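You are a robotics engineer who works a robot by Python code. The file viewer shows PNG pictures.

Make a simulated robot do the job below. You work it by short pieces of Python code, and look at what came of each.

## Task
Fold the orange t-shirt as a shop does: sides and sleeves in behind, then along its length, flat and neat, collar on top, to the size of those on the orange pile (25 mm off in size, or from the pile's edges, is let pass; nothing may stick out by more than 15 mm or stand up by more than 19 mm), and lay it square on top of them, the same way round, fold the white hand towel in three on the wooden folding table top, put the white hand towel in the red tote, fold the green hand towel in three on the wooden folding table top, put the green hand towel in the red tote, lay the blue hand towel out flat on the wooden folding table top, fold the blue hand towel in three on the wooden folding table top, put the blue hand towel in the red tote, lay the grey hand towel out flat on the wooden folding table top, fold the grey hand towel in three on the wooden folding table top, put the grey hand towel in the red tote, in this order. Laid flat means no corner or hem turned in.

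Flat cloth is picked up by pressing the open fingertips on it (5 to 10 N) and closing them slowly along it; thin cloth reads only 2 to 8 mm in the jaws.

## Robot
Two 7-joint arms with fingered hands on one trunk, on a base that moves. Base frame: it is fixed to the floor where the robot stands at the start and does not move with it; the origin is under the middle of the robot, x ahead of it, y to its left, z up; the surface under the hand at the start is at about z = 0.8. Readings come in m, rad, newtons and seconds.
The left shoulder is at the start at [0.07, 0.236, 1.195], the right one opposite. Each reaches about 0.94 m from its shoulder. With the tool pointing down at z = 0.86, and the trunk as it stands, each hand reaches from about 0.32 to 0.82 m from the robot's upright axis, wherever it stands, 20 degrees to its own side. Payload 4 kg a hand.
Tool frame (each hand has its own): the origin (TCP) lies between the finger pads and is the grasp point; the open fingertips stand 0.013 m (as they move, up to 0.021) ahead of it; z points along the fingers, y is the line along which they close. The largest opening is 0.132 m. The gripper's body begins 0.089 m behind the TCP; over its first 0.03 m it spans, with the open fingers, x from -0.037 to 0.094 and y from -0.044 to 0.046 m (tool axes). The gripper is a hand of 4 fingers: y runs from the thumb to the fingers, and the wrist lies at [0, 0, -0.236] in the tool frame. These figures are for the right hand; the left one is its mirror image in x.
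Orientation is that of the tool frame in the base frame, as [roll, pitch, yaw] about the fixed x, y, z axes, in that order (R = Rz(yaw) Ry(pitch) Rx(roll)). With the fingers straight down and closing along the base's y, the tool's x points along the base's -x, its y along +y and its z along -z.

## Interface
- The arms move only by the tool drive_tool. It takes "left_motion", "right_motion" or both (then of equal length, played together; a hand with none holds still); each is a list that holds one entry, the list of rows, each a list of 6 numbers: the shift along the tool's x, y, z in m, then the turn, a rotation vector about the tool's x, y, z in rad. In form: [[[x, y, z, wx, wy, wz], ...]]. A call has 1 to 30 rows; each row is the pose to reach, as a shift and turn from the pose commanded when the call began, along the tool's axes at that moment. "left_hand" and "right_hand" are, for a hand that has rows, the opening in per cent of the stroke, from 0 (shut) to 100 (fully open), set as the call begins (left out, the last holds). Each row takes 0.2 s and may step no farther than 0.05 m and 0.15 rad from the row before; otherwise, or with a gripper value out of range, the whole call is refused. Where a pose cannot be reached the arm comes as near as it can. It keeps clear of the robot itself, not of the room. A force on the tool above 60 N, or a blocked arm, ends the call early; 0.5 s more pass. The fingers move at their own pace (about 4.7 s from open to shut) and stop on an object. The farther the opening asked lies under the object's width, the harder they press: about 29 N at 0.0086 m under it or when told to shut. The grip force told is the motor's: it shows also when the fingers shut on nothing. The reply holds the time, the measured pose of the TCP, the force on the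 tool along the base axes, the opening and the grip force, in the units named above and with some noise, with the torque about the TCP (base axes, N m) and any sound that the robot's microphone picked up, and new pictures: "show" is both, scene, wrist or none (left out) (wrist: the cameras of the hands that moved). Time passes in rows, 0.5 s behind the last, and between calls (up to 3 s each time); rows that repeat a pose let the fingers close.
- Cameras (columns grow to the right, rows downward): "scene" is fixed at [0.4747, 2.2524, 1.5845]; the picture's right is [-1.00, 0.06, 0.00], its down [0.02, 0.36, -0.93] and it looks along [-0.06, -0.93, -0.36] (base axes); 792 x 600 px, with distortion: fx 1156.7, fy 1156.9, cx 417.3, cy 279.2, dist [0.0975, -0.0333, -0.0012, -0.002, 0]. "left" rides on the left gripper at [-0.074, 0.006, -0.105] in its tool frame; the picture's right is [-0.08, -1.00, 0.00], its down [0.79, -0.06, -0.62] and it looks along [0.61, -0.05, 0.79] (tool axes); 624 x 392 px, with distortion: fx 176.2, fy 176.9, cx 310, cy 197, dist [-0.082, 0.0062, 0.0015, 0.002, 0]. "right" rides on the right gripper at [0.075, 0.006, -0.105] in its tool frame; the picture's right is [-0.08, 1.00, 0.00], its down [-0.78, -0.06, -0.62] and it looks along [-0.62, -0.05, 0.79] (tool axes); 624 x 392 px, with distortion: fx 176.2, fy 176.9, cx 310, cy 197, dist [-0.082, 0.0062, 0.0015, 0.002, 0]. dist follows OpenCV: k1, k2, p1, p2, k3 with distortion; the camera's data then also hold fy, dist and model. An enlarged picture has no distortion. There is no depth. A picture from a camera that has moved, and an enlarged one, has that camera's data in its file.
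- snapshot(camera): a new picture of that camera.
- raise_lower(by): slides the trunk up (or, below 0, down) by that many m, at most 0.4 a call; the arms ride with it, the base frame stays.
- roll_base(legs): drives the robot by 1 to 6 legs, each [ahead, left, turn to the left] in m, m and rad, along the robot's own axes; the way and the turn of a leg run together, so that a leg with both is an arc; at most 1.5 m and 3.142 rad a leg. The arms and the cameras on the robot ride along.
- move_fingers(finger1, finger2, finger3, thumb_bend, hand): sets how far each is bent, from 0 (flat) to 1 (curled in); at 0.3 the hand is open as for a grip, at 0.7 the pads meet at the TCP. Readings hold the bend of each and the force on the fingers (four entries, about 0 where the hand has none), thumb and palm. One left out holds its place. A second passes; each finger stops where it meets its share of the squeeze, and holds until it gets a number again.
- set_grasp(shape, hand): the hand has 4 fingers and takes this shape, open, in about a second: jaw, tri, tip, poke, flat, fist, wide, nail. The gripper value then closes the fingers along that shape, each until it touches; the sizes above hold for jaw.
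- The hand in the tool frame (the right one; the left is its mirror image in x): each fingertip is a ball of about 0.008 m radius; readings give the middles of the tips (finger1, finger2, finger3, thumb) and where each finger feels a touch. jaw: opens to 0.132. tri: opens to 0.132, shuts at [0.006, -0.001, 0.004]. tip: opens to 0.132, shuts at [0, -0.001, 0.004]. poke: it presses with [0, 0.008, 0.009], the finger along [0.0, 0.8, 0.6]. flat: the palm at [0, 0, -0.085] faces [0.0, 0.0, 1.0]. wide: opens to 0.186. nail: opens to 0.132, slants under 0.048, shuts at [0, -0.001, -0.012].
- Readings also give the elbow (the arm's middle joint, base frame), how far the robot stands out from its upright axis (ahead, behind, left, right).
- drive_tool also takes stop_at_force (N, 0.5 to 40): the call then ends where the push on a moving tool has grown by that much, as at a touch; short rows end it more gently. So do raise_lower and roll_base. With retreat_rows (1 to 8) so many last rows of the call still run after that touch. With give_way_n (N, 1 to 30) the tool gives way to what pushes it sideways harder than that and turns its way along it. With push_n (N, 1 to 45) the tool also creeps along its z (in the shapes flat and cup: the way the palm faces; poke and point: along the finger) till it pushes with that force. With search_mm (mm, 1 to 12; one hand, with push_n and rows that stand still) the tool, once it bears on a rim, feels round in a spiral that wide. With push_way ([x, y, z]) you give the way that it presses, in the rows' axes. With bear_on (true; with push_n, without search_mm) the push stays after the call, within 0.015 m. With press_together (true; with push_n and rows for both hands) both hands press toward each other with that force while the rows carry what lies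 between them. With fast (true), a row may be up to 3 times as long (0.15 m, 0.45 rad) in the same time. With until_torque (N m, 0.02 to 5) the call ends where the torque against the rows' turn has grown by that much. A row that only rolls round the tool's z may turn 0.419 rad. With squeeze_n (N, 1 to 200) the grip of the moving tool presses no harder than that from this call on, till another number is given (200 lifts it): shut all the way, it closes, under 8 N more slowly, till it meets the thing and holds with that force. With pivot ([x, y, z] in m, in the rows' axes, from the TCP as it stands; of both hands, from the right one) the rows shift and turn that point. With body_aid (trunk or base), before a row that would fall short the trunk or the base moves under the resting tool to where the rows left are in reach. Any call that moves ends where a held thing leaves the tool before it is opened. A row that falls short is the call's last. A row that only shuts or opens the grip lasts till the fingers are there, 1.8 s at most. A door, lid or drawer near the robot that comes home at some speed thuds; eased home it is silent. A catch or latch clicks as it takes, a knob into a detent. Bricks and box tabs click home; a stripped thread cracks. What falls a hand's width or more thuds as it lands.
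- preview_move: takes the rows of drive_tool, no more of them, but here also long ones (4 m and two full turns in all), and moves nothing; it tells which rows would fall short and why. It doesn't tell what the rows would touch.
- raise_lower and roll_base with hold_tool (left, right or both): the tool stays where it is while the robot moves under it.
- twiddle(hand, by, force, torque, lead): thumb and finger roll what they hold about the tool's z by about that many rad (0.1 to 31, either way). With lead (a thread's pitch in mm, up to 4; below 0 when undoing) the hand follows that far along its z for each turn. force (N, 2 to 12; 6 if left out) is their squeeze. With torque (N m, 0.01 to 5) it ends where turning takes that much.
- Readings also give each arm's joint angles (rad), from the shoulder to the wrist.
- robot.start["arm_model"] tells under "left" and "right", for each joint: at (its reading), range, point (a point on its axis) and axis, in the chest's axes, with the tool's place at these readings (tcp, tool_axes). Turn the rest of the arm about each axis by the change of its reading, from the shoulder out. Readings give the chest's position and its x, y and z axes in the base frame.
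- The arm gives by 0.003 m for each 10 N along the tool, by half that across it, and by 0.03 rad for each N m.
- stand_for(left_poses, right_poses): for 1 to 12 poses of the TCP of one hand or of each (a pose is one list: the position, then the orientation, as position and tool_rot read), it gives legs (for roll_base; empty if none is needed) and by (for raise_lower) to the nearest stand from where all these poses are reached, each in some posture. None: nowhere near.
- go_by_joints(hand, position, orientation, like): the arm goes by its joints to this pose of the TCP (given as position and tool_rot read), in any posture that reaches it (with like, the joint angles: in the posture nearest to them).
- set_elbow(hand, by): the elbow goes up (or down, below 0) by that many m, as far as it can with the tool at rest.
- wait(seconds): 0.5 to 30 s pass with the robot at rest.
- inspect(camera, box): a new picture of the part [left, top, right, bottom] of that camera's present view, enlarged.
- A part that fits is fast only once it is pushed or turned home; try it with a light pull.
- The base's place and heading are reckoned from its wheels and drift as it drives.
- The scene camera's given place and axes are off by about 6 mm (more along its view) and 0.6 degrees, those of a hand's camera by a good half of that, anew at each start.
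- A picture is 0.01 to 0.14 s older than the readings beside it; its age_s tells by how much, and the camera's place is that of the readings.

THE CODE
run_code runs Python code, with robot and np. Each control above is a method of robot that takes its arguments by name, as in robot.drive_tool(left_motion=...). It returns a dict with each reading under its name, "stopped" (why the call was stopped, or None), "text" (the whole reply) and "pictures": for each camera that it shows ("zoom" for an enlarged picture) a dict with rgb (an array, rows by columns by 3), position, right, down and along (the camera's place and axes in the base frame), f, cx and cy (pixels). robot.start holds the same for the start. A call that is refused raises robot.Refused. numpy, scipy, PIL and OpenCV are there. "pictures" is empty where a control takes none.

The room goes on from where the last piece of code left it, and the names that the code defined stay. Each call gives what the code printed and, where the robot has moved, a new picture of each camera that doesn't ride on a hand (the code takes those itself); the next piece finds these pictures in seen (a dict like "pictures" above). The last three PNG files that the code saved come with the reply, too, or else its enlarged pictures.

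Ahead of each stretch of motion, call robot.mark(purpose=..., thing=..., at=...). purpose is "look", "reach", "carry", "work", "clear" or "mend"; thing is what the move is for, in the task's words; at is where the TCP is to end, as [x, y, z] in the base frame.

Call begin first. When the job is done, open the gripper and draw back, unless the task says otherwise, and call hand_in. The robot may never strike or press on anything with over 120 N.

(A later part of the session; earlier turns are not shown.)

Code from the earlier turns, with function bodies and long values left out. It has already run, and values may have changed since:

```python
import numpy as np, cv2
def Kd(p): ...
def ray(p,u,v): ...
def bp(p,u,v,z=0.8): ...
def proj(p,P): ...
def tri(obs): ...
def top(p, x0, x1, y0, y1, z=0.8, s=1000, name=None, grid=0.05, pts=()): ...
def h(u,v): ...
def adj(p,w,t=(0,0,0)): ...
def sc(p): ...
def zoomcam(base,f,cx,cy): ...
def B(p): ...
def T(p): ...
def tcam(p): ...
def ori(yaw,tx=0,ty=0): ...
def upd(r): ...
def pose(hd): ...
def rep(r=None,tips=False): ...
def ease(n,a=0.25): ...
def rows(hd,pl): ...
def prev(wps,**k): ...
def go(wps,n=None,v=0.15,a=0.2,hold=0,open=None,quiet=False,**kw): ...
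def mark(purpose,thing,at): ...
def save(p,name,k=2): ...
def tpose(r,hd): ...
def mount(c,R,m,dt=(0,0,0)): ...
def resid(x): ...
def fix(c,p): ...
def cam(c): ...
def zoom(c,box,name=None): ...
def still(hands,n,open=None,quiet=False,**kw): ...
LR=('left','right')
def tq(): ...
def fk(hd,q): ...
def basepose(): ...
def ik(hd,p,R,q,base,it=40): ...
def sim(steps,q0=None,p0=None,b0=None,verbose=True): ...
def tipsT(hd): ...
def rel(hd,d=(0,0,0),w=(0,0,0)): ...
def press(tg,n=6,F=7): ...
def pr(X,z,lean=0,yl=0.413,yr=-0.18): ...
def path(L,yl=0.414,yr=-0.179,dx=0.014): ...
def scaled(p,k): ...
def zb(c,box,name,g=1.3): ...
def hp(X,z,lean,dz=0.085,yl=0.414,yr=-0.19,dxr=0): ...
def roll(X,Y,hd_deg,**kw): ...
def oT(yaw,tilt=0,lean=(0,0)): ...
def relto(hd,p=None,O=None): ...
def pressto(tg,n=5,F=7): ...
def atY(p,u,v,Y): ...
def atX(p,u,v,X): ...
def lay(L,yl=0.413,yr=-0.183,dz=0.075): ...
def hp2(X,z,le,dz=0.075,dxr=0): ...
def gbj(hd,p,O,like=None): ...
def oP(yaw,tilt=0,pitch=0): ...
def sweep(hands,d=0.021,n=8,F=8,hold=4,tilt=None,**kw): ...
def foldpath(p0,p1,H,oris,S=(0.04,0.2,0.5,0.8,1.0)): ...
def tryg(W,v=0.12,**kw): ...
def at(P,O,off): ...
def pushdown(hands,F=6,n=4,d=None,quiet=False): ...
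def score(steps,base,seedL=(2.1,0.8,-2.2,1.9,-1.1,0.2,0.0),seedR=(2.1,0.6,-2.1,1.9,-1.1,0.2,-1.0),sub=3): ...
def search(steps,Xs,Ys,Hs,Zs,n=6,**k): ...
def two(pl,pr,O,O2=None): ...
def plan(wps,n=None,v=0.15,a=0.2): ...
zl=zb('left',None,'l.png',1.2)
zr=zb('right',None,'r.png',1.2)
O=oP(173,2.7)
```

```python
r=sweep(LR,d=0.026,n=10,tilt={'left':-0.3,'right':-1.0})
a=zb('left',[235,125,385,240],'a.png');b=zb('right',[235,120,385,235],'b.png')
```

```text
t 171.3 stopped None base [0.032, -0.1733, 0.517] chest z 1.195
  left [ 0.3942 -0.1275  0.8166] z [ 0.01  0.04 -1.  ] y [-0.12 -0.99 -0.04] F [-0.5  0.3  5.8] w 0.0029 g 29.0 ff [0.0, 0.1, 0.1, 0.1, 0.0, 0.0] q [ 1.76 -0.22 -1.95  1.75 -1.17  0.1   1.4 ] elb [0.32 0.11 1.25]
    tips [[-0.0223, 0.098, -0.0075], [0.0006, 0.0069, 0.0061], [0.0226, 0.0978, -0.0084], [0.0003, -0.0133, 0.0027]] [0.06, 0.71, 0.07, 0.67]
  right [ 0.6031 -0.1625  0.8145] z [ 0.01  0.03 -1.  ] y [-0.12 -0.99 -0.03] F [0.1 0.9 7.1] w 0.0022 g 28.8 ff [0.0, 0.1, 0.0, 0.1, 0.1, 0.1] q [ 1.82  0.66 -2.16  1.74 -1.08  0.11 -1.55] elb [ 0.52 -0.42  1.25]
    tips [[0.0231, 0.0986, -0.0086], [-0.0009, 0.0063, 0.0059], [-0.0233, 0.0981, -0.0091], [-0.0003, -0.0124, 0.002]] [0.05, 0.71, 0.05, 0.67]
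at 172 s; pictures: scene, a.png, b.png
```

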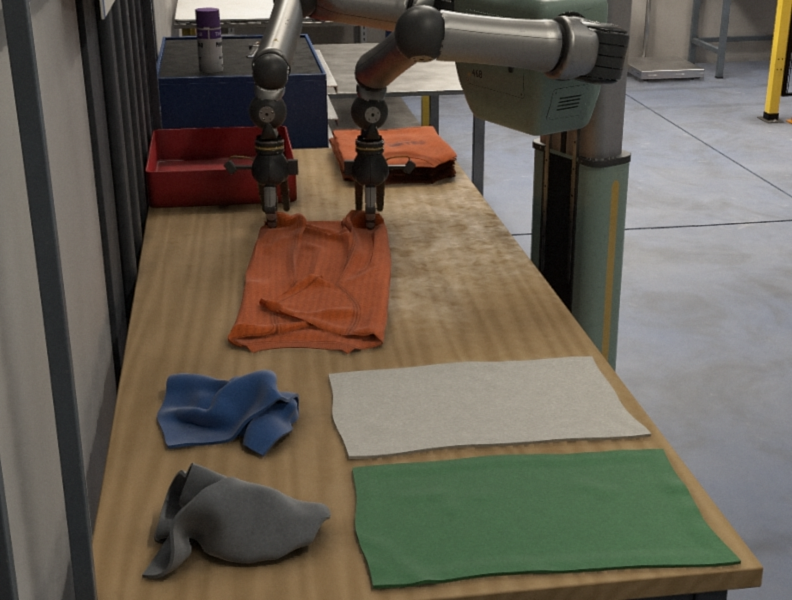

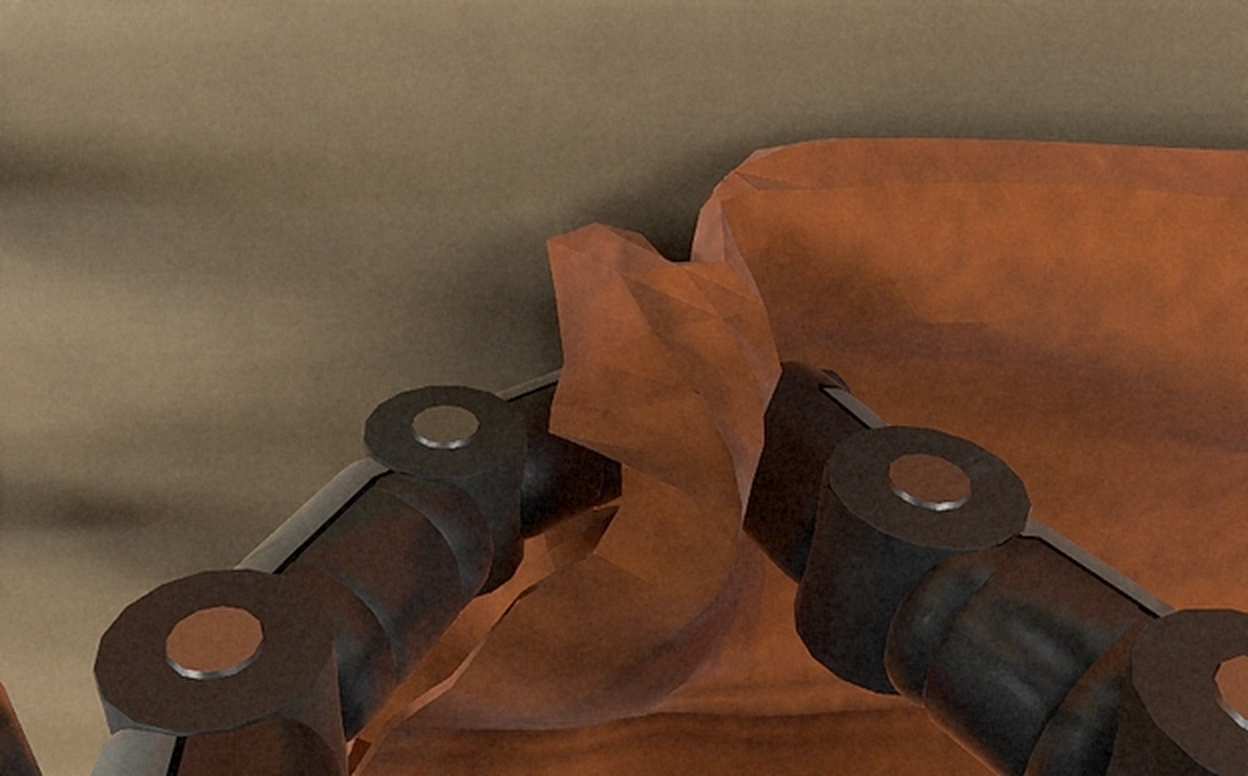

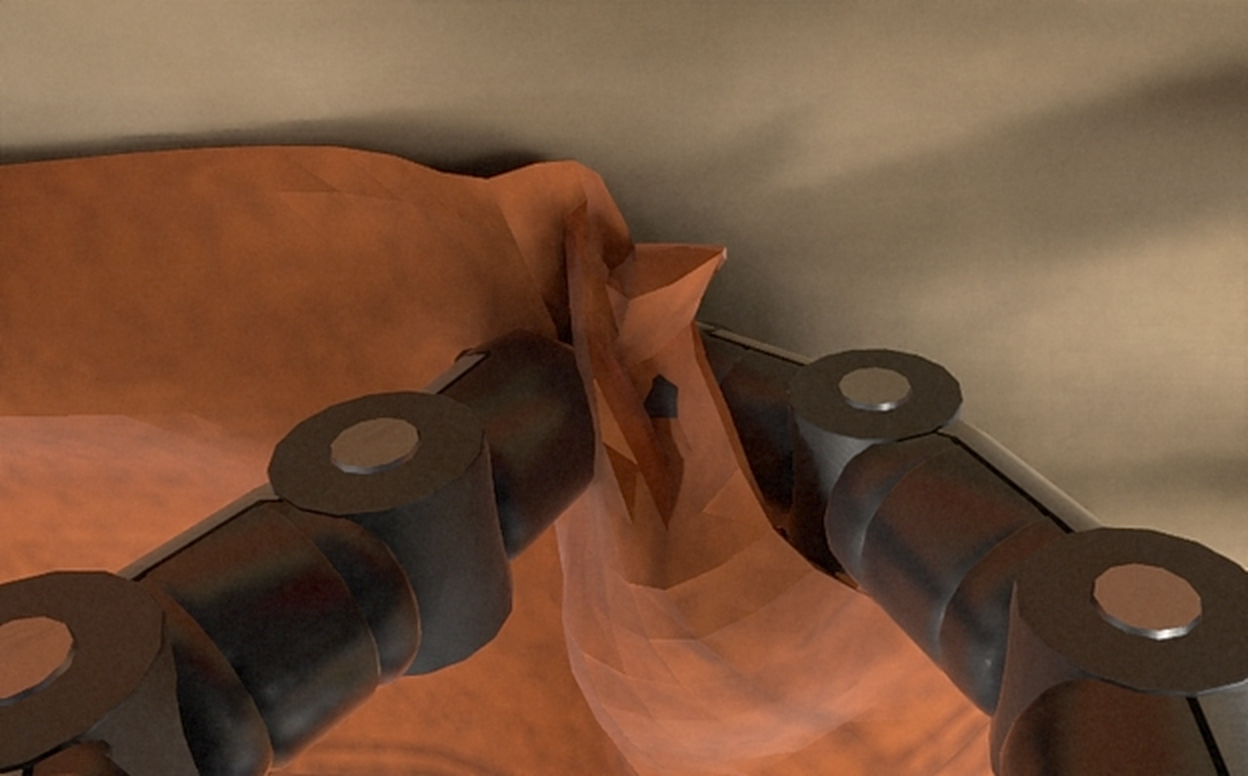

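```python
d=np.array([0.123,0.992,0]);pl0,pr0=pose('left')[0],pose('right')[0]
def S(s,h,O): 
    return {'left':(pl0+d*s+[0,0,h],O),'right':(pr0+d*s+[0,0,h],O)}
b0=basepose()
for tl,D in [(-20,0.33),(-20,0.37),(-10,0.33),(-30,0.37)]:
    print(tl,D)
    b1=b0+np.array([0.0,D,0,0])
    sh=np.array([0,D,0])
    A=S(0.10,0.18,oP(173,0))
    A2={h:(A[h][0]+sh,A[h][1]) for h in LR}
    sim([(None,A),(b1,A2),(None,S(0.60,0.03,oP(173,tl)))])
```

```text
-20 0.33
base [ 2.000e-02 -1.800e-01  2.437e+01  1.200e+00] gap 0.18 | l err 0.000 q [2.1, 0.1, -1.8, 1.9, -1.2, 0.5, 1.2] elb [0.24, 0.2, 1.38] | r err 0.000 q [2.1, 0.3, -2.1, 1.4, -1.3, 0.5, -1.5] elb [0.48, -0.32, 1.35]
base [2.000e-02 1.500e-01 2.437e+01 1.200e+00] gap 0.18 | l err 0.000 q [2.2, 0.1, -1.9, 1.9, -1.1, 0.5, 1.3] elb [0.24, 0.53, 1.39] | r err 0.000 q [2.1, 0.3, -2.2, 1.5, -1.2, 0.6, -1.5] elb [0.48, 0.01, 1.36]
base [2.000e-02 1.500e-01 2.437e+01 1.200e+00] gap 0.12 | l err 0.000 q [1.8, 0.4, -2.2, 1.5, -0.8, 0.6, 0.6] elb [0.22, 0.64, 1.27] | r err 0.087 q [1.6, -0.4, -2.5, 0.4, -1.3, 0.8, -1.8] elb [0.4, 0.23, 1.19]
-20 0.37
base [ 2.000e-02 -1.800e-01  2.437e+01  1.200e+00] gap 0.18 | l err 0.000 q [2.1, 0.1, -1.8, 1.9, -1.2, 0.5, 1.2] elb [0.24, 0.2, 1.38] | r err 0.000 q [2.1, 0.3, -2.1, 1.4, -1.3, 0.5, -1.5] elb [0.48, -0.32, 1.35]
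base [2.000e-02 1.900e-01 2.437e+01 1.200e+00] gap 0.18 | l err 0.000 q [2.2, 0.1, -1.9, 1.9, -1.1, 0.5, 1.3] elb [0.24, 0.57, 1.39] | r err 0.000 q [2.1, 0.3, -2.2, 1.5, -1.2, 0.6, -1.5] elb [0.48, 0.05, 1.36]
base [2.000e-02 1.900e-01 2.437e+01 1.200e+00] gap 0.11 | l err 0.000 q [1.8, 0.4, -2.2, 1.6, -0.8, 0.5, 0.7] elb [0.23, 0.67, 1.27] | r err 0.106 q [1.6, -0.4, -2.5, 0.5, -1.4, 1.0, -1.9] elb [0.41, 0.26, 1.19]
-10 0.33
base [ 2.000e-02 -1.800e-01  2.437e+01  1.200e+00] gap 0.18 | l err 0.000 q [2.1, 0.1, -1.8, 1.9, -1.2, 0.5, 1.2] elb [0.24, 0.2, 1.38] | r err 0.000 q [2.1, 0.3, -2.1, 1.4, -1.3, 0.5, -1.5] elb [0.48, -0.32, 1.35]
base [2.000e-02 1.500e-01 2.437e+01 1.200e+00] gap 0.18 | l err 0.000 q [2.2, 0.1, -1.9, 1.9, -1.1, 0.5, 1.3] elb [0.24, 0.53, 1.39] | r err 0.000 q [2.1, 0.3, -2.2, 1.5, -1.2, 0.6, -1.5] elb [0.48, 0.01, 1.36]
base [2.000e-02 1.500e-01 2.437e+01 1.200e+00] gap 0.13 | l err 0.000 q [1.9, 0.4, -2.2, 1.6, -0.9, 0.4, 0.7] elb [0.23, 0.62, 1.29] | r err 0.082 q [1.7, -0.3, -2.5, 0.6, -1.0, 1.0, -1.5] elb [0.42, 0.21, 1.22]
-30 0.37
base [ 2.000e-02 -1.800e-01  2.437e+01  1.200e+00] gap 0.18 | l err 0.000 q [2.1, 0.1, -1.8, 1.9, -1.2, 0.5, 1.2] elb [0.24, 0.2, 1.38] | r err 0.000 q [2.1, 0.3, -2.1, 1.4, -1.3, 0.5, -1.5] elb [0.48, -0.32, 1.35]
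base [2.000e-02 1.900e-01 2.437e+01 1.200e+00] gap 0.18 | l err 0.000 q [2.2, 0.1, -1.9, 1.9, -1.1, 0.5, 1.3] elb [0.24, 0.57, 1.39] | r err 0.000 q [2.1, 0.3, -2.2, 1.5, -1.2, 0.6, -1.5] elb [0.48, 0.05, 1.36]
base [2.000e-02 1.900e-01 2.437e+01 1.200e+00] gap 0.12 | l err 0.000 q [1.8, 0.5, -2.2, 1.5, -0.8, 0.7, 0.6] elb [0.22, 0.69, 1.25] | r err 0.123 q [1.5, -0.4, -2.5, 0.3, -1.4, 0.8, -2.0] elb [0.4, 0.27, 1.16]
at 172 s; pictures: none, as the robot has not moved
```

```python
for tl in (0,-20):
    print('tilt',tl)
    res=search([S(0.40,0.20,oP(173,0)),S(0.61,0.025,oP(173,tl))],[0.02],np.arange(0.1,0.42,0.04),[10,24,35,45],[1.195,1.12],n=8,seedL=(2.1,0.1,-1.8,1.9,-1.2,0.5,1.2),seedR=(2.1,0.3,-2.1,1.4,-1.3,0.5,-1.5))
```

```text
tilt 0
[0.    0.188 0.135] (0.02, np.float64(0.34), 10, 1.195) {'left': [1.9, 0.3, -2.1, 1.9, -1.0, 0.2, 1.3], 'right': [1.7, -0.2, -2.4, 0.7, -1.1, 0.7, -1.8]}
[0.    0.135 0.143] (0.02, np.float64(0.22), 24, 1.195) {'left': [1.9, 0.2, -2.2, 1.7, -1.0, 0.3, 0.9], 'right': [1.7, -0.2, -2.4, 0.6, -1.1, 0.8, -1.7]}
[0.    0.13  0.165] (0.02, np.float64(0.26), 24, 1.195) {'left': [1.9, 0.1, -2.2, 1.7, -1.0, 0.3, 1.0], 'right': [1.7, 0.0, -2.3, 0.8, -1.1, 0.6, -1.7]}
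[0.    0.109 0.149] (0.02, np.float64(0.38), 10, 1.195) {'left': [1.9, 0.2, -2.1, 1.8, -1.0, 0.2, 1.3], 'right': [1.7, -0.1, -2.3, 0.9, -1.1, 0.6, -1.8]}
[0.    0.092 0.168] (0.02, np.float64(0.18), 35, 1.195) {'left': [1.9, -0.0, -2.2, 1.5, -1.0, 0.4, 0.8], 'right': [1.7, 0.1, -2.3, 0.8, -1.1, 0.6, -1.6]}
[0.    0.09  0.133] (0.02, np.float64(0.34), 10, 1.12) {'left': [2.0, 0.3, -2.0, 1.9, -1.1, 0.3, 1.3], 'right': [1.8, -0.2, -2.4, 0.8, -1.1, 0.8, -1.8]}
[0.    0.078 0.129] (0.02, np.float64(0.38), 10, 1.12) {'left': [2.0, 0.2, -2.0, 1.9, -1.1, 0.3, 1.4], 'right': [1.9, -0.1, -2.3, 0.9, -1.1, 0.7, -1.8]}
[0.    0.062 0.176] (0.02, np.float64(0.3), 24, 1.195) {'left': [1.9, 0.0, -2.1, 1.7, -1.0, 0.3, 1.1], 'right': [1.8, 0.1, -2.3, 1.0, -1.1, 0.5, -1.7]}
tilt -20
[0.011 0.02  0.137] (0.02, np.float64(0.34), 24, 1.12) {'left': [2.0, 0.2, -2.1, 1.7, -0.7, 0.5, 1.1], 'right': [1.8, -0.1, -2.5, 0.7, -1.4, 0.8, -1.9]}
[0.014 0.02  0.141] (0.02, np.float64(0.26), 35, 1.12) {'left': [2.0, 0.0, -2.2, 1.5, -0.7, 0.7, 0.9], 'right': [1.8, -0.0, -2.5, 0.8, -1.4, 0.8, -1.8]}
[0.024 0.02  0.145] (0.02, np.float64(0.18), 45, 1.12) {'left': [2.0, -0.1, -2.2, 1.2, -0.7, 0.9, 0.7], 'right': [1.8, 0.1, -2.5, 0.7, -1.4, 0.8, -1.8]}
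[0.031 0.02  0.111] (0.02, np.float64(0.14), 10, 1.12) {'left': [2.2, 0.6, -1.9, 2.0, -1.3, 0.5, 1.1], 'right': [2.1, -0.4, -2.5, 0.8, -1.1, 1.1, -1.7]}
[0.03  0.02  0.129] (0.02, np.float64(0.18), 45, 1.195) {'left': [1.7, -0.1, -2.1, 1.0, -1.1, 0.7, 0.4], 'right': [1.6, -0.0, -2.5, 0.4, -1.4, 0.8, -1.9]}
[0.032 0.02  0.196] (0.02, np.float64(0.22), 45, 1.12) {'left': [2.5, -0.4, -1.8, 1.4, -1.0, 0.9, 1.1], 'right': [2.7, 0.9, -2.5, 1.8, -1.4, 0.5, -1.6]}
[0.031 0.02  0.193] (0.02, np.float64(0.3), 35, 1.12) {'left': [2.5, -0.4, -1.8, 1.5, -0.9, 0.9, 1.4], 'right': [2.7, 0.9, -2.5, 1.7, -1.4, 0.6, -1.8]}
[0.031 0.02  0.121] (0.02, np.float64(0.38), 10, 1.195) {'left': [1.8, 0.5, -2.0, 1.9, -0.9, 0.2, 1.1], 'right': [1.6, -0.4, -2.5, 0.5, -1.4, 0.7, -2.0]}
at 172 s; pictures: none, as the robot has not moved
```

```python
print(oP(173,0,10).apply([0,0,1]).round(2), oP(173,-15,0).apply([0,0,1]).round(2))
def S2(s,h,Ol,Or): return {'left':(pl0+d*s+[0,0,h],Ol),'right':(pr0+d*s+[0,0,h],Or)}
for tl,pt,D in [(-15,15,0.35),(-15,20,0.35),(-10,15,0.35),(-20,20,0.36)]:
    print(tl,pt,D)
    b1=b0+np.array([0.0,D,0,0]);sh=np.array([0,D,0])
    A=S(0.08,0.15,oP(173,0))
    A2={h:(A[h][0]+sh,A[h][1]) for h in LR}
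    sg=1 if oP(173,0,10).apply([0,0,1])[0]>0 else -1
    sim([(None,A),(b1,A2),(None,S2(0.575,0.03,oP(173,tl),oP(173,tl,sg*pt)))])
```

```text
[ 0.17 -0.02 -0.98] [-0.03 -0.26 -0.97]
-15 15 0.35
base [ 2.000e-02 -1.800e-01  2.437e+01  1.200e+00] gap 0.19 | l err 0.000 q [2.1, 0.1, -1.8, 1.9, -1.2, 0.4, 1.3] elb [0.26, 0.19, 1.36] | r err 0.000 q [2.1, 0.4, -2.1, 1.5, -1.3, 0.5, -1.5] elb [0.49, -0.34, 1.33]
base [2.000e-02 1.700e-01 2.437e+01 1.200e+00] gap 0.19 | l err 0.000 q [2.1, 0.1, -1.9, 1.9, -1.1, 0.4, 1.3] elb [0.26, 0.53, 1.37] | r err 0.000 q [2.1, 0.4, -2.2, 1.5, -1.2, 0.5, -1.5] elb [0.49, 0.01, 1.35]
base [2.000e-02 1.700e-01 2.437e+01 1.200e+00] gap 0.09 | l err 0.000 q [1.9, 0.4, -2.2, 1.6, -0.9, 0.4, 0.8] elb [0.24, 0.64, 1.28] | r err 0.021 q [1.6, -0.4, -2.5, 0.5, -1.3, 0.6, -1.7] elb [0.4, 0.25, 1.18]
-15 20 0.35
base [ 2.000e-02 -1.800e-01  2.437e+01  1.200e+00] gap 0.19 | l err 0.000 q [2.1, 0.1, -1.8, 1.9, -1.2, 0.4, 1.3] elb [0.26, 0.19, 1.36] | r err 0.000 q [2.1, 0.4, -2.1, 1.5, -1.3, 0.5, -1.5] elb [0.49, -0.34, 1.33]
base [2.000e-02 1.700e-01 2.437e+01 1.200e+00] gap 0.19 | l err 0.000 q [2.1, 0.1, -1.9, 1.9, -1.1, 0.4, 1.3] elb [0.26, 0.53, 1.37] | r err 0.000 q [2.1, 0.4, -2.2, 1.5, -1.2, 0.5, -1.5] elb [0.49, 0.01, 1.35]
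base [2.000e-02 1.700e-01 2.437e+01 1.200e+00] gap 0.08 | l err 0.000 q [1.9, 0.4, -2.2, 1.6, -0.9, 0.4, 0.8] elb [0.24, 0.64, 1.28] | r err 0.016 q [1.6, -0.4, -2.5, 0.5, -1.3, 0.5, -1.6] elb [0.4, 0.25, 1.19]
-10 15 0.35
base [ 2.000e-02 -1.800e-01  2.437e+01  1.200e+00] gap 0.19 | l err 0.000 q [2.1, 0.1, -1.8, 1.9, -1.2, 0.4, 1.3] elb [0.26, 0.19, 1.36] | r err 0.000 q [2.1, 0.4, -2.1, 1.5, -1.3, 0.5, -1.5] elb [0.49, -0.34, 1.33]
base [2.000e-02 1.700e-01 2.437e+01 1.200e+00] gap 0.19 | l err 0.000 q [2.1, 0.1, -1.9, 1.9, -1.1, 0.4, 1.3] elb [0.26, 0.53, 1.37] | r err 0.000 q [2.1, 0.4, -2.2, 1.5, -1.2, 0.5, -1.5] elb [0.49, 0.01, 1.35]
base [2.000e-02 1.700e-01 2.437e+01 1.200e+00] gap 0.09 | l err 0.000 q [1.9, 0.3, -2.2, 1.7, -0.9, 0.4, 0.8] elb [0.25, 0.62, 1.29] | r err 0.003 q [1.6, -0.4, -2.5, 0.4, -1.3, 0.6, -1.7] elb [0.4, 0.25, 1.18]
-20 20 0.36
base [ 2.000e-02 -1.800e-01  2.437e+01  1.200e+00] gap 0.19 | l err 0.000 q [2.1, 0.1, -1.8, 1.9, -1.2, 0.4, 1.3] elb [0.26, 0.19, 1.36] | r err 0.000 q [2.1, 0.4, -2.1, 1.5, -1.3, 0.5, -1.5] elb [0.49, -0.34, 1.33]
base [2.000e-02 1.800e-01 2.437e+01 1.200e+00] gap 0.19 | l err 0.000 q [2.1, 0.1, -1.9, 1.9, -1.1, 0.4, 1.3] elb [0.26, 0.54, 1.37] | r err 0.000 q [2.1, 0.4, -2.2, 1.5, -1.2, 0.5, -1.5] elb [0.49, 0.02, 1.35]
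base [2.000e-02 1.800e-01 2.437e+01 1.200e+00] gap 0.08 | l err 0.000 q [1.8, 0.4, -2.2, 1.6, -0.8, 0.5, 0.8] elb [0.23, 0.66, 1.27] | r err 0.028 q [1.6, -0.4, -2.5, 0.6, -1.3, 0.5, -1.6] elb [0.4, 0.26, 1.19]
at 172 s; pictures: none, as the robot has not moved
```

```python
mark('work','orange t-shirt',pl0+d*0.14+[0,0,0.19])
O=oP(173,0)
W={h:[(p+d*0.004+[0,0,0.02],O),(p+d*0.05+[0,0,0.09],O),(p+d*0.14+[0,0,0.19],O)] for h,p in (('left',pl0),('right',pr0))}
r=tryg(W,v=0.12)
a=zb('scene',[200,110,460,370],'a.png');b=zb('left',None,'b.png');c=zb('right',None,'c.png')
```

```text
t 174.5 stopped None base [0.0319, -0.1733, 0.517] chest z 1.1943
  left [0.4119 0.0129 1.0041] z [-0.  0. -1.] y [-0.12 -0.99 -0.  ] F [ 0.1  0.2 -0.2] w 0.0024 g 29.4 ff [0.0, 0.1, 0.0, 0.1, 0.0, 0.0] q [ 2.15  0.23 -1.84  1.92 -1.25  0.48  1.15] elb [0.23 0.23 1.38]
  right [ 0.6203 -0.0236  1.0005] z [-0.   -0.01 -1.  ] y [-0.12 -0.99  0.01] F [ 0.2  0.3 -0.1] w 0.0022 g 29.9 ff [0.1, 0.0, 0.0, 0.1, 0.0, 0.0] q [ 2.12  0.21 -2.17  1.34 -1.25  0.62 -1.53] elb [ 0.47 -0.28  1.36]
at 175 s; pictures: scene, a.png, b.png, c.png
```

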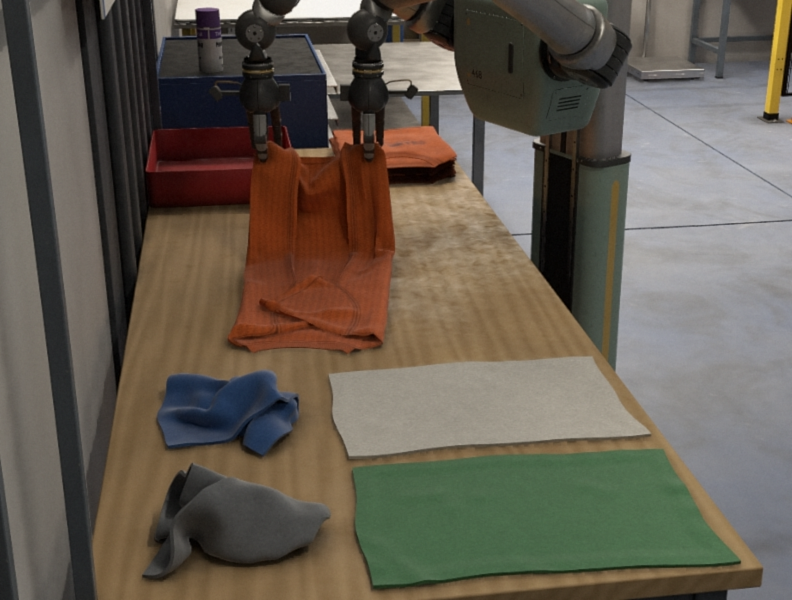

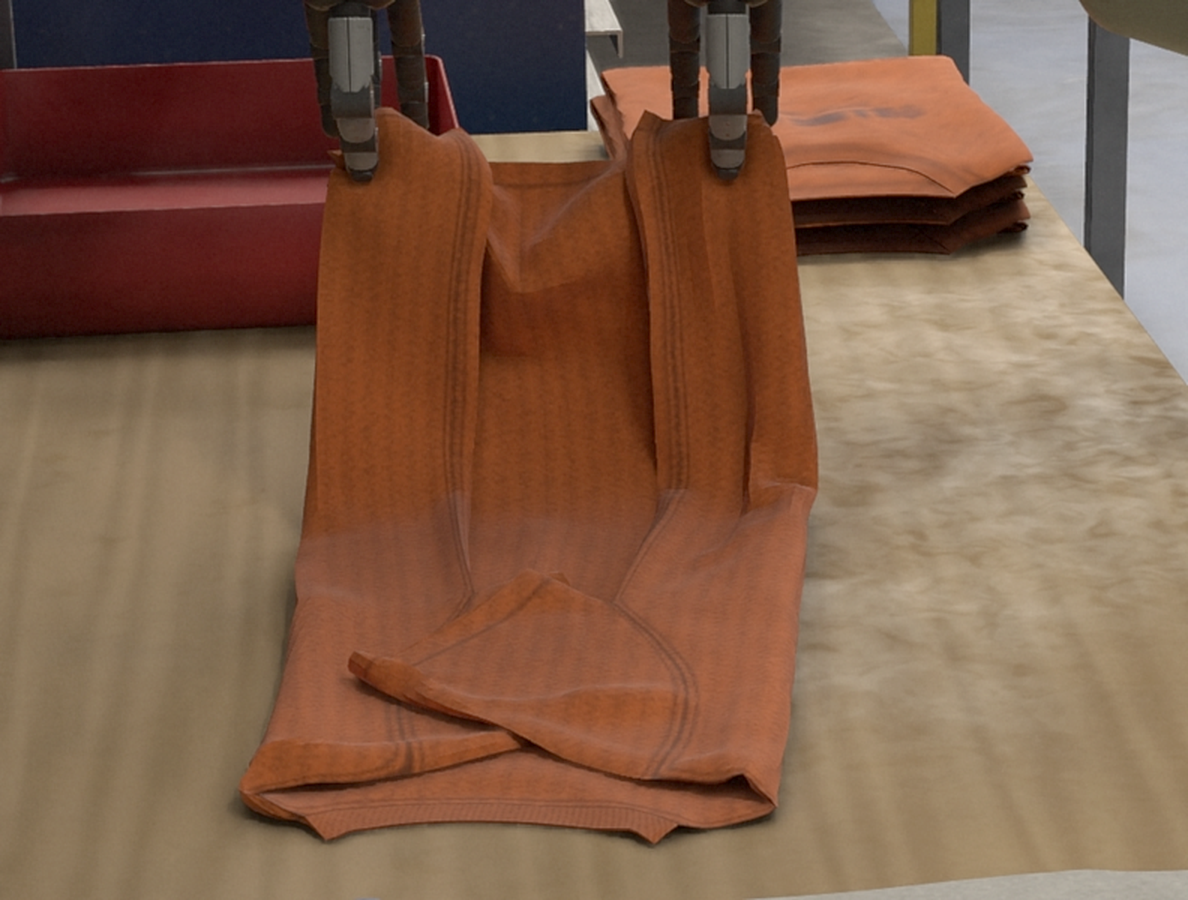

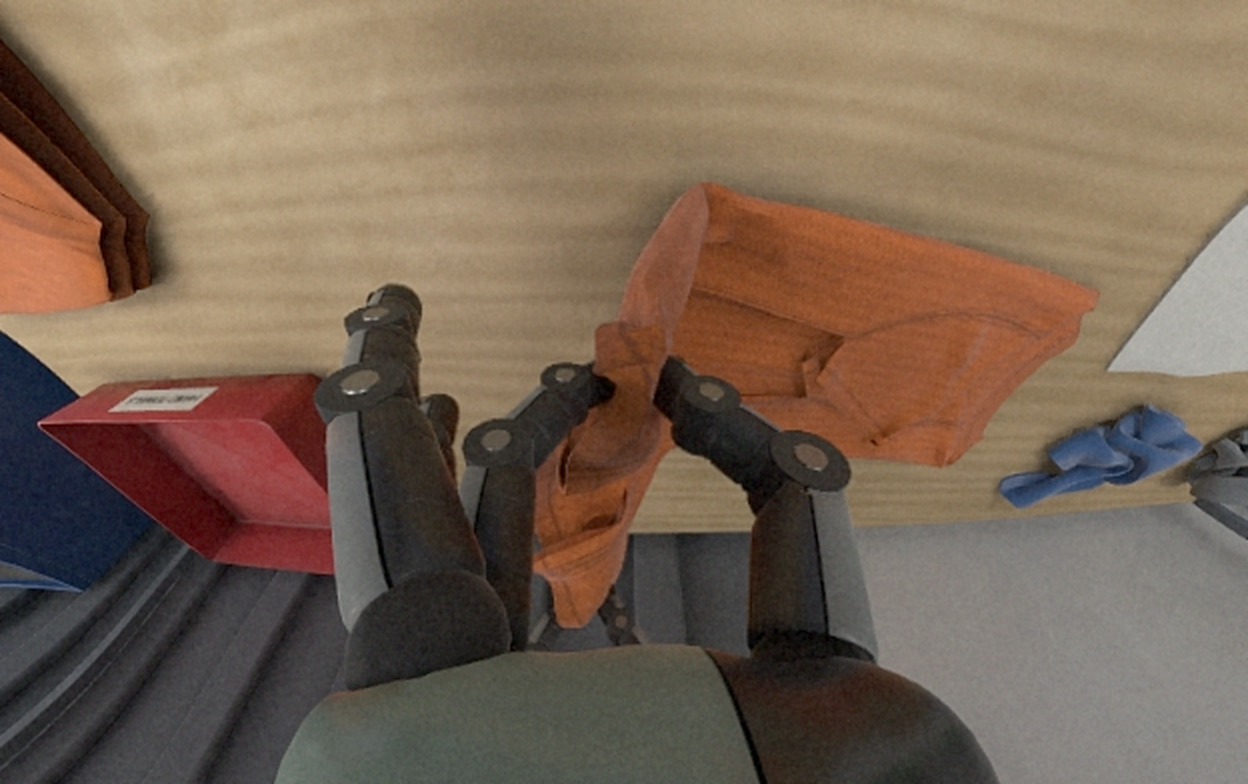

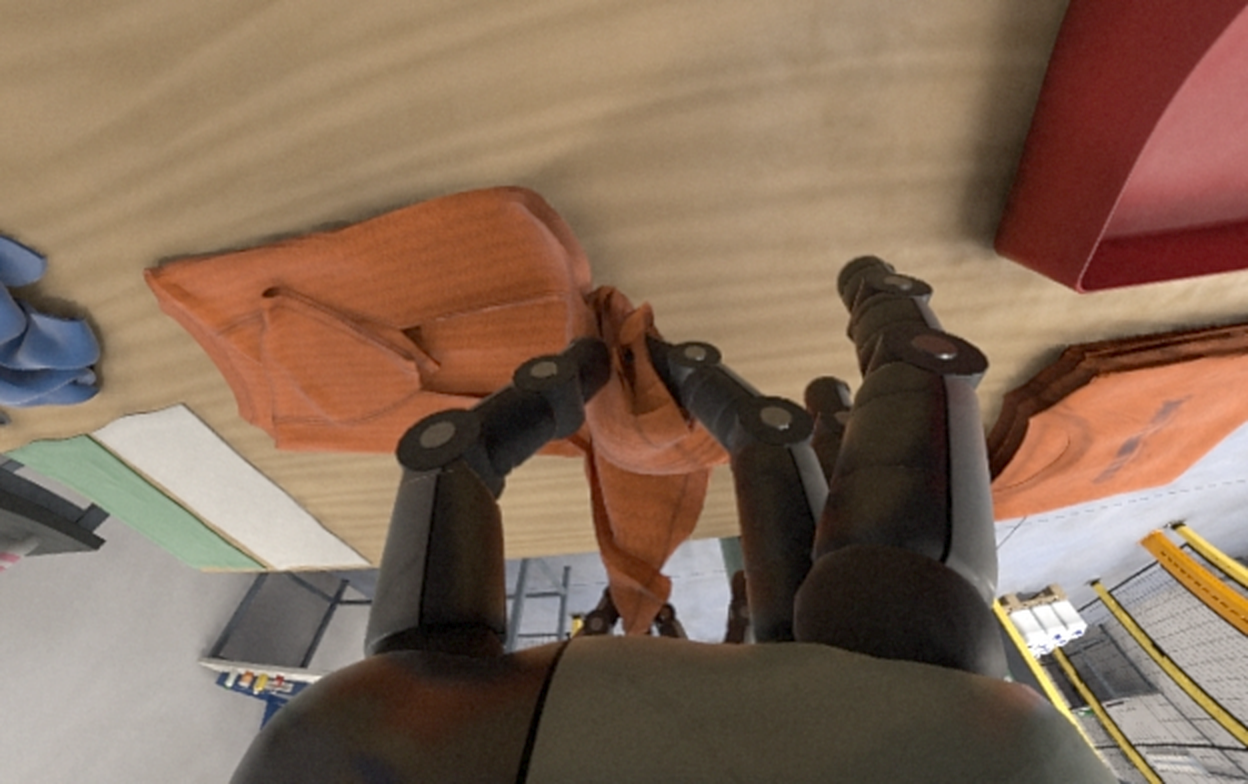

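```python
mark('work','orange t-shirt',[0.42,0.26,1.0])
r=roll(0.02,0.07,24.4)
a=zb('scene',[200,110,460,370],'a.png')
b=basepose()
sim([(np.array([0.02,0.25,24.4,1.195]),{}),(None,S2(0.575,0.03,oP(173,-12),oP(173,-12,12)))])
sim([(np.array([0.02,0.23,30,1.195]),{}),(None,S2(0.575,0.03,oP(173,-12),oP(173,-12,12)))]);
```

```text
t 177.1 stopped None base [0.0131, 0.0765, 0.519] chest z 1.1943
  left [0.4148 0.2651 1.0035] z [-0.01 -0.   -1.  ] y [-0.12 -0.99  0.  ] F [0.1 0.1 0.3] w 0.0024 g 29.4 ff [0.1, 0.0, 0.0, 0.0, 0.0, 0.0] q [ 2.15  0.23 -1.84  1.92 -1.25  0.48  1.15] elb [0.23 0.48 1.38]
  right [0.6229 0.2284 1.0002] z [-0.   -0.01 -1.  ] y [-0.12 -0.99  0.01] F [-0.3  0.1 -0.7] w 0.0022 g 29.0 ff [0.0, 0.0, 0.0, 0.1, 0.0, 0.0] q [ 2.12  0.21 -2.17  1.34 -1.25  0.62 -1.53] elb [ 0.47 -0.03  1.36]
base now [2.0000e-02 7.5000e-02 2.4487e+01 1.1940e+00]
base [2.00e-02 2.50e-01 2.44e+01 1.20e+00] gap 0.18 | l err 0.000 q [2.2, -0.2, -1.8, 1.7, -1.1, 0.6, 1.4] elb [0.28, 0.52, 1.39] | r err 0.000 q [2.3, 0.6, -2.3, 1.7, -1.2, 0.5, -1.6] elb [0.47, -0.01, 1.37]
base [2.00e-02 2.50e-01 2.44e+01 1.20e+00] gap 0.12 | l err 0.000 q [1.9, 0.2, -2.1, 1.7, -0.8, 0.4, 1.0] elb [0.27, 0.67, 1.29] | r err 0.000 q [1.8, -0.1, -2.4, 0.9, -1.2, 0.5, -1.5] elb [0.47, 0.25, 1.24]
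base [2.0e-02 2.3e-01 3.0e+01 1.2e+00] gap 0.18 | l err 0.000 q [2.2, -0.2, -1.8, 1.7, -1.1, 0.6, 1.3] elb [0.25, 0.5, 1.39] | r err 0.000 q [2.3, 0.7, -2.3, 1.8, -1.3, 0.5, -1.6] elb [0.49, -0.02, 1.37]
base [2.0e-02 2.3e-01 3.0e+01 1.2e+00] gap 0.13 | l err 0.000 q [1.9, 0.1, -2.1, 1.6, -0.8, 0.4, 0.9] elb [0.25, 0.64, 1.28] | r err 0.000 q [1.8, 0.0, -2.4, 1.0, -1.2, 0.4, -1.5] elb [0.49, 0.25, 1.25]
at 178 s; pictures: scene, a.png
```

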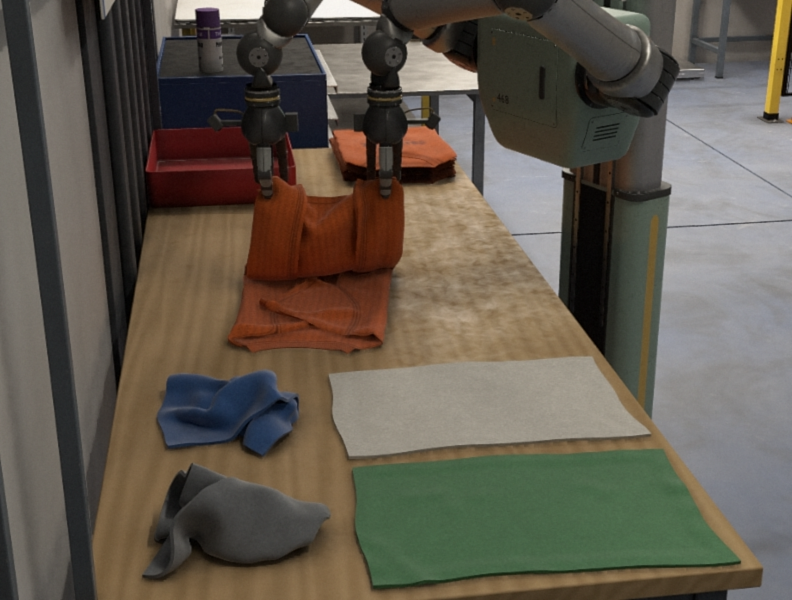

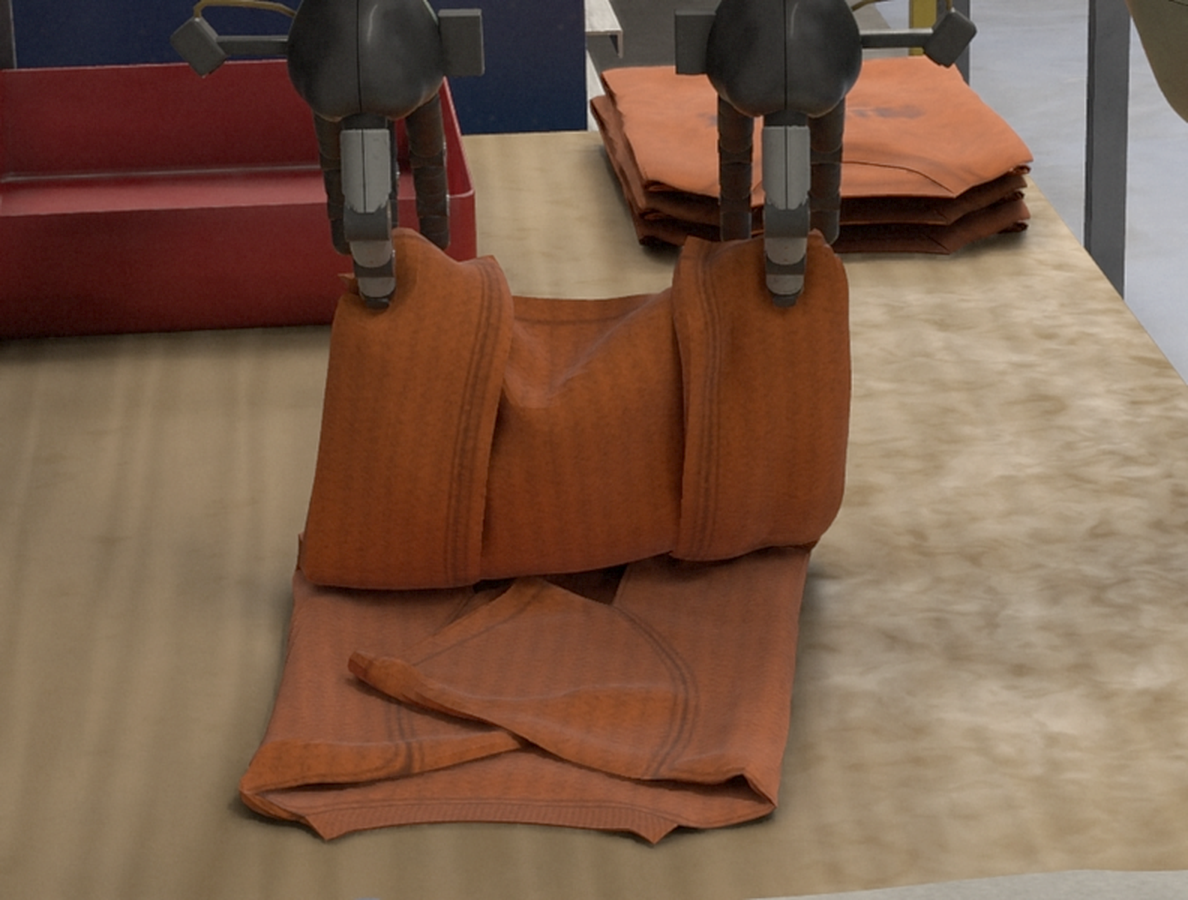

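```python
r=roll(0.02,0.23,30,hold_tool='both')
a=zb('scene',[200,150,440,370],'a.png');b=zb('left',None,'b.png');c=zb('right',None,'c.png')
```

```text
t 181.4 stopped None base [-0.001, 0.2331, 0.608] chest z 1.1936
  left [0.4144 0.2645 1.004 ] z [-0.01  0.   -1.  ] y [-0.12 -0.99 -0.  ] F [0.1 0.1 0.3] w 0.0024 g 29.0 ff [0.0, 0.0, 0.1, 0.0, 0.0, 0.1] q [ 2.15 -0.25 -1.7   1.64 -1.25  0.54  1.3 ] elb [0.26 0.51 1.37]
  right [0.6224 0.2279 1.0009] z [-0.   -0.01 -1.  ] y [-0.12 -0.99  0.01] F [ 0.2  0.2 -0.3] w 0.0022 g 29.5 ff [0.0, 0.0, 0.0, 0.0, 0.0, 0.0] q [ 2.31  0.76 -2.26  1.81 -1.32  0.46 -1.58] elb [ 0.49 -0.03  1.36]
base now [2.0000e-02 2.3200e-01 2.9586e+01 1.1940e+00]
at 182 s; pictures: scene, a.png, b.png, c.png
```

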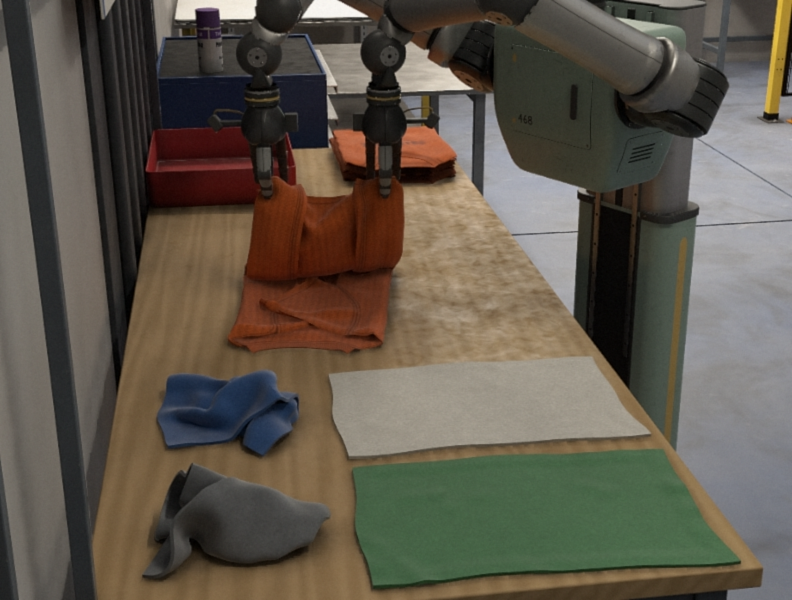

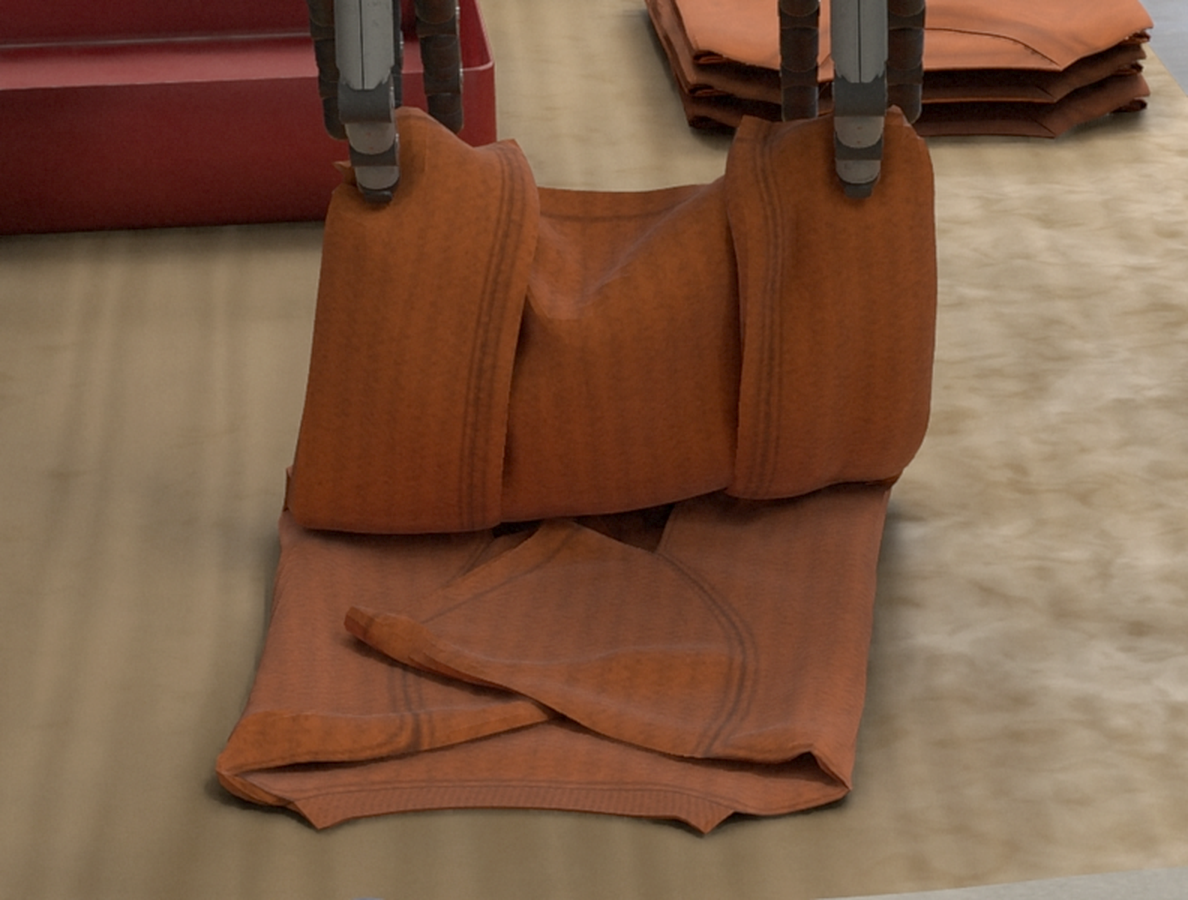

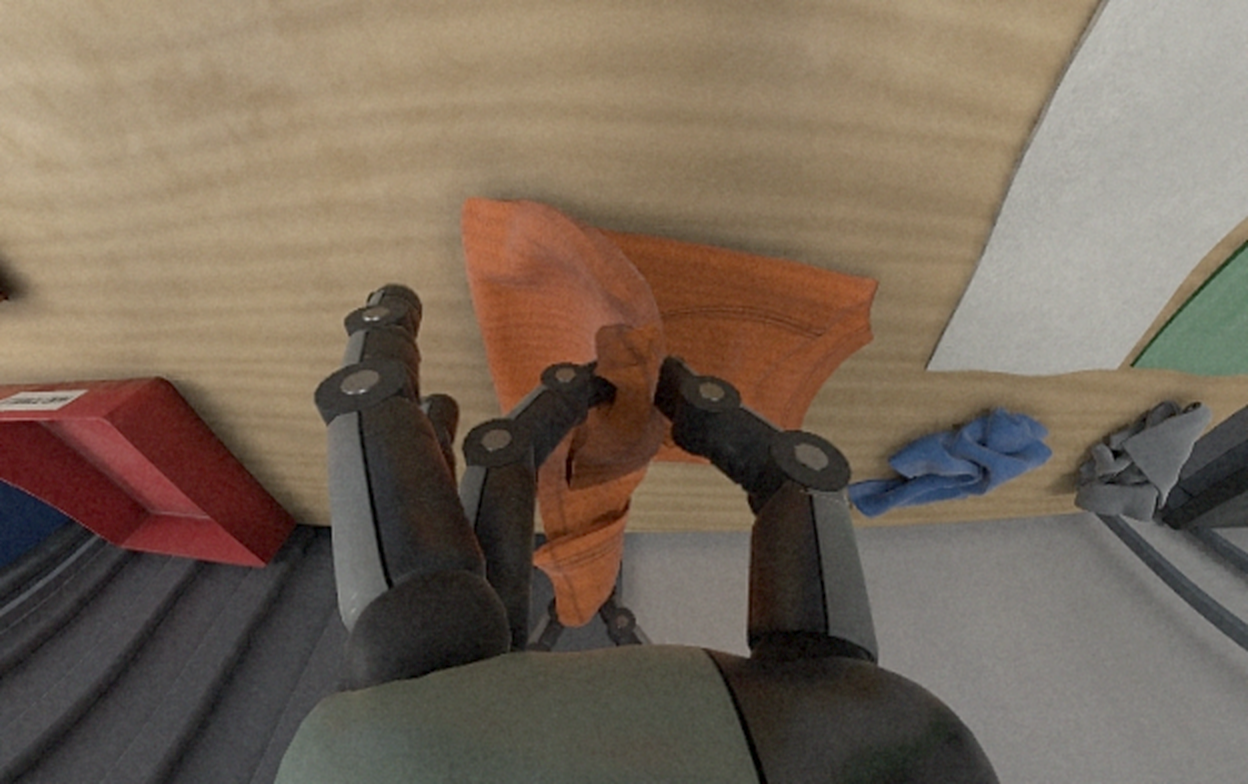

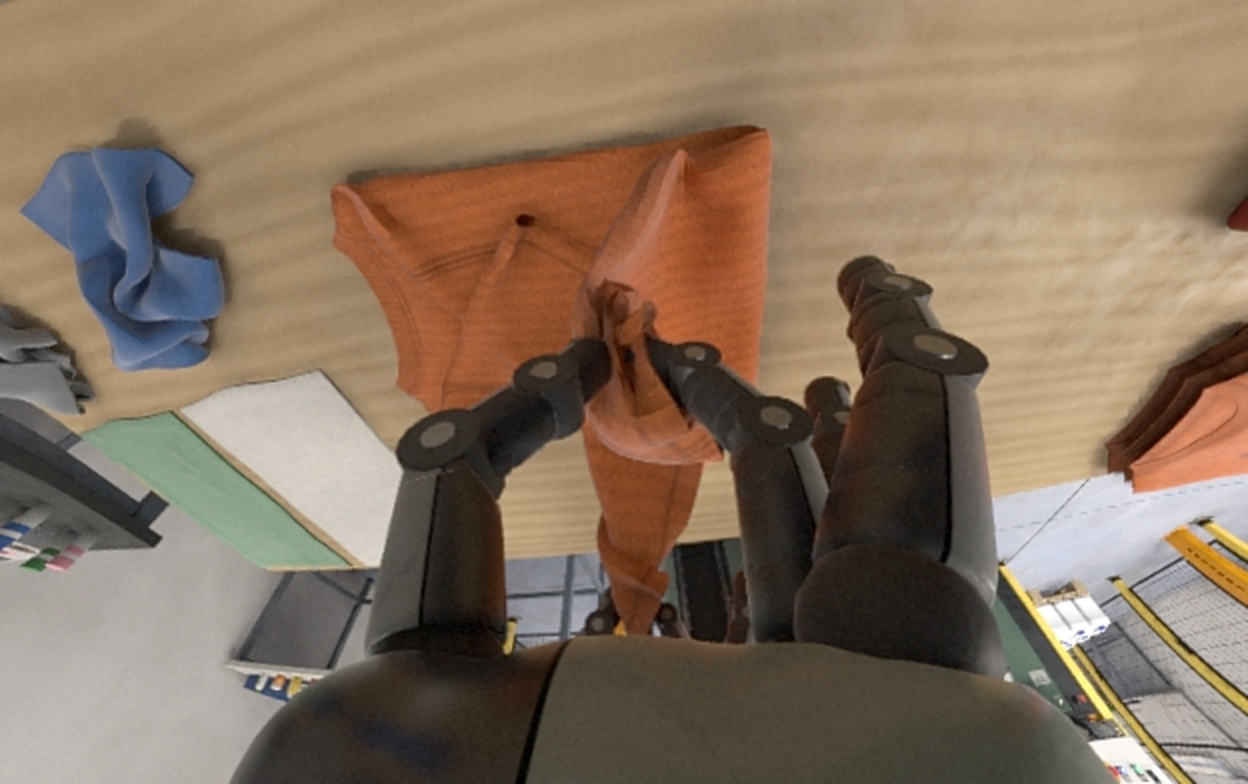

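```python
print('L: fold near',bp(b,465,203,0.815).round(3),'shoulder near',bp(b,877,280,0.81).round(3),'collar near',bp(b,873,337,0.803).round(3),'white corner',bp(b,928,370,0.803).round(3))
print('R: fold far',bp(c,770,132,0.815).round(3),'fold mid',bp(c,757,380,0.815).round(3),'shoulder far',bp(c,333,187,0.812).round(3),'collar far',bp(c,333,240,0.803).round(3),'collar near',bp(c,397,384,0.803).round(3),'white corner',bp(c,320,370,0.803).round(3))
print('S: ',[bp(a,*q).round(3) for q in [(320,829,0.803),(706,834,0.803),(218,770,0.812),(850,792,0.808)]])
```

```text
L: fold near [0.377 0.146 0.815] shoulder near [0.45  0.494 0.81 ] collar near [0.513 0.519 0.803] white corner [0.556 0.603 0.803]
R: fold far [0.669 0.113 0.815] fold mid [0.454 0.118 0.815] shoulder far [0.708 0.438 0.812] collar far [0.672 0.471 0.803] collar near [0.52  0.501 0.803] white corner [0.557 0.581 0.803]
S:  [array([0.658, 0.477, 0.803]), array([0.508, 0.505, 0.803]), array([0.697, 0.434, 0.812]), array([0.448, 0.484, 0.808])]
at 182 s; pictures: none, as the robot has not moved
```

```python
mark('work','orange t-shirt',[0.4785,0.437,0.847])
W={'left':[((0.452,0.325,0.975),oP(173,-4)),((0.473,0.40,0.90),oP(173,-10)),((0.4785,0.437,0.848),oP(173,-15))],
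   'right':[((0.661,0.295,0.972),oP(173,-4,2)),((0.682,0.374,0.90),oP(173,-10,5)),((0.6875,0.413,0.848),oP(173,-15,6))]}
r=tryg(W,v=0.10)
a=zb('scene',[200,170,440,370],'a.png');b=zb('left',None,'b.png');c=zb('right',None,'c.png')
```

```text
t 185.6 stopped None base [-0.001, 0.2331, 0.608] chest z 1.1935
  left [0.4781 0.4375 0.8477] z [-0.03 -0.26 -0.97] y [-0.12 -0.96  0.26] F [ 0.2 -0.4  0.1] w 0.0022 g 29.0 ff [0.1, 0.0, 0.0, 0.0, 0.0, 0.0] q [ 1.79  0.13 -2.03  1.53 -0.96  0.42  0.82] elb [0.25 0.66 1.26]
  right [0.6882 0.4153 0.8475] z [ 0.07 -0.27 -0.96] y [-0.14 -0.95  0.26] F [ 0.5  0.3 -0.7] w 0.0022 g 28.9 ff [0.1, 0.1, 0.0, 0.1, 0.0, 0.0] q [ 1.71 -0.14 -2.55  0.67 -1.29  0.72 -1.73] elb [0.46 0.29 1.22]
at 189 s; pictures: scene, a.png, b.png, c.png
```

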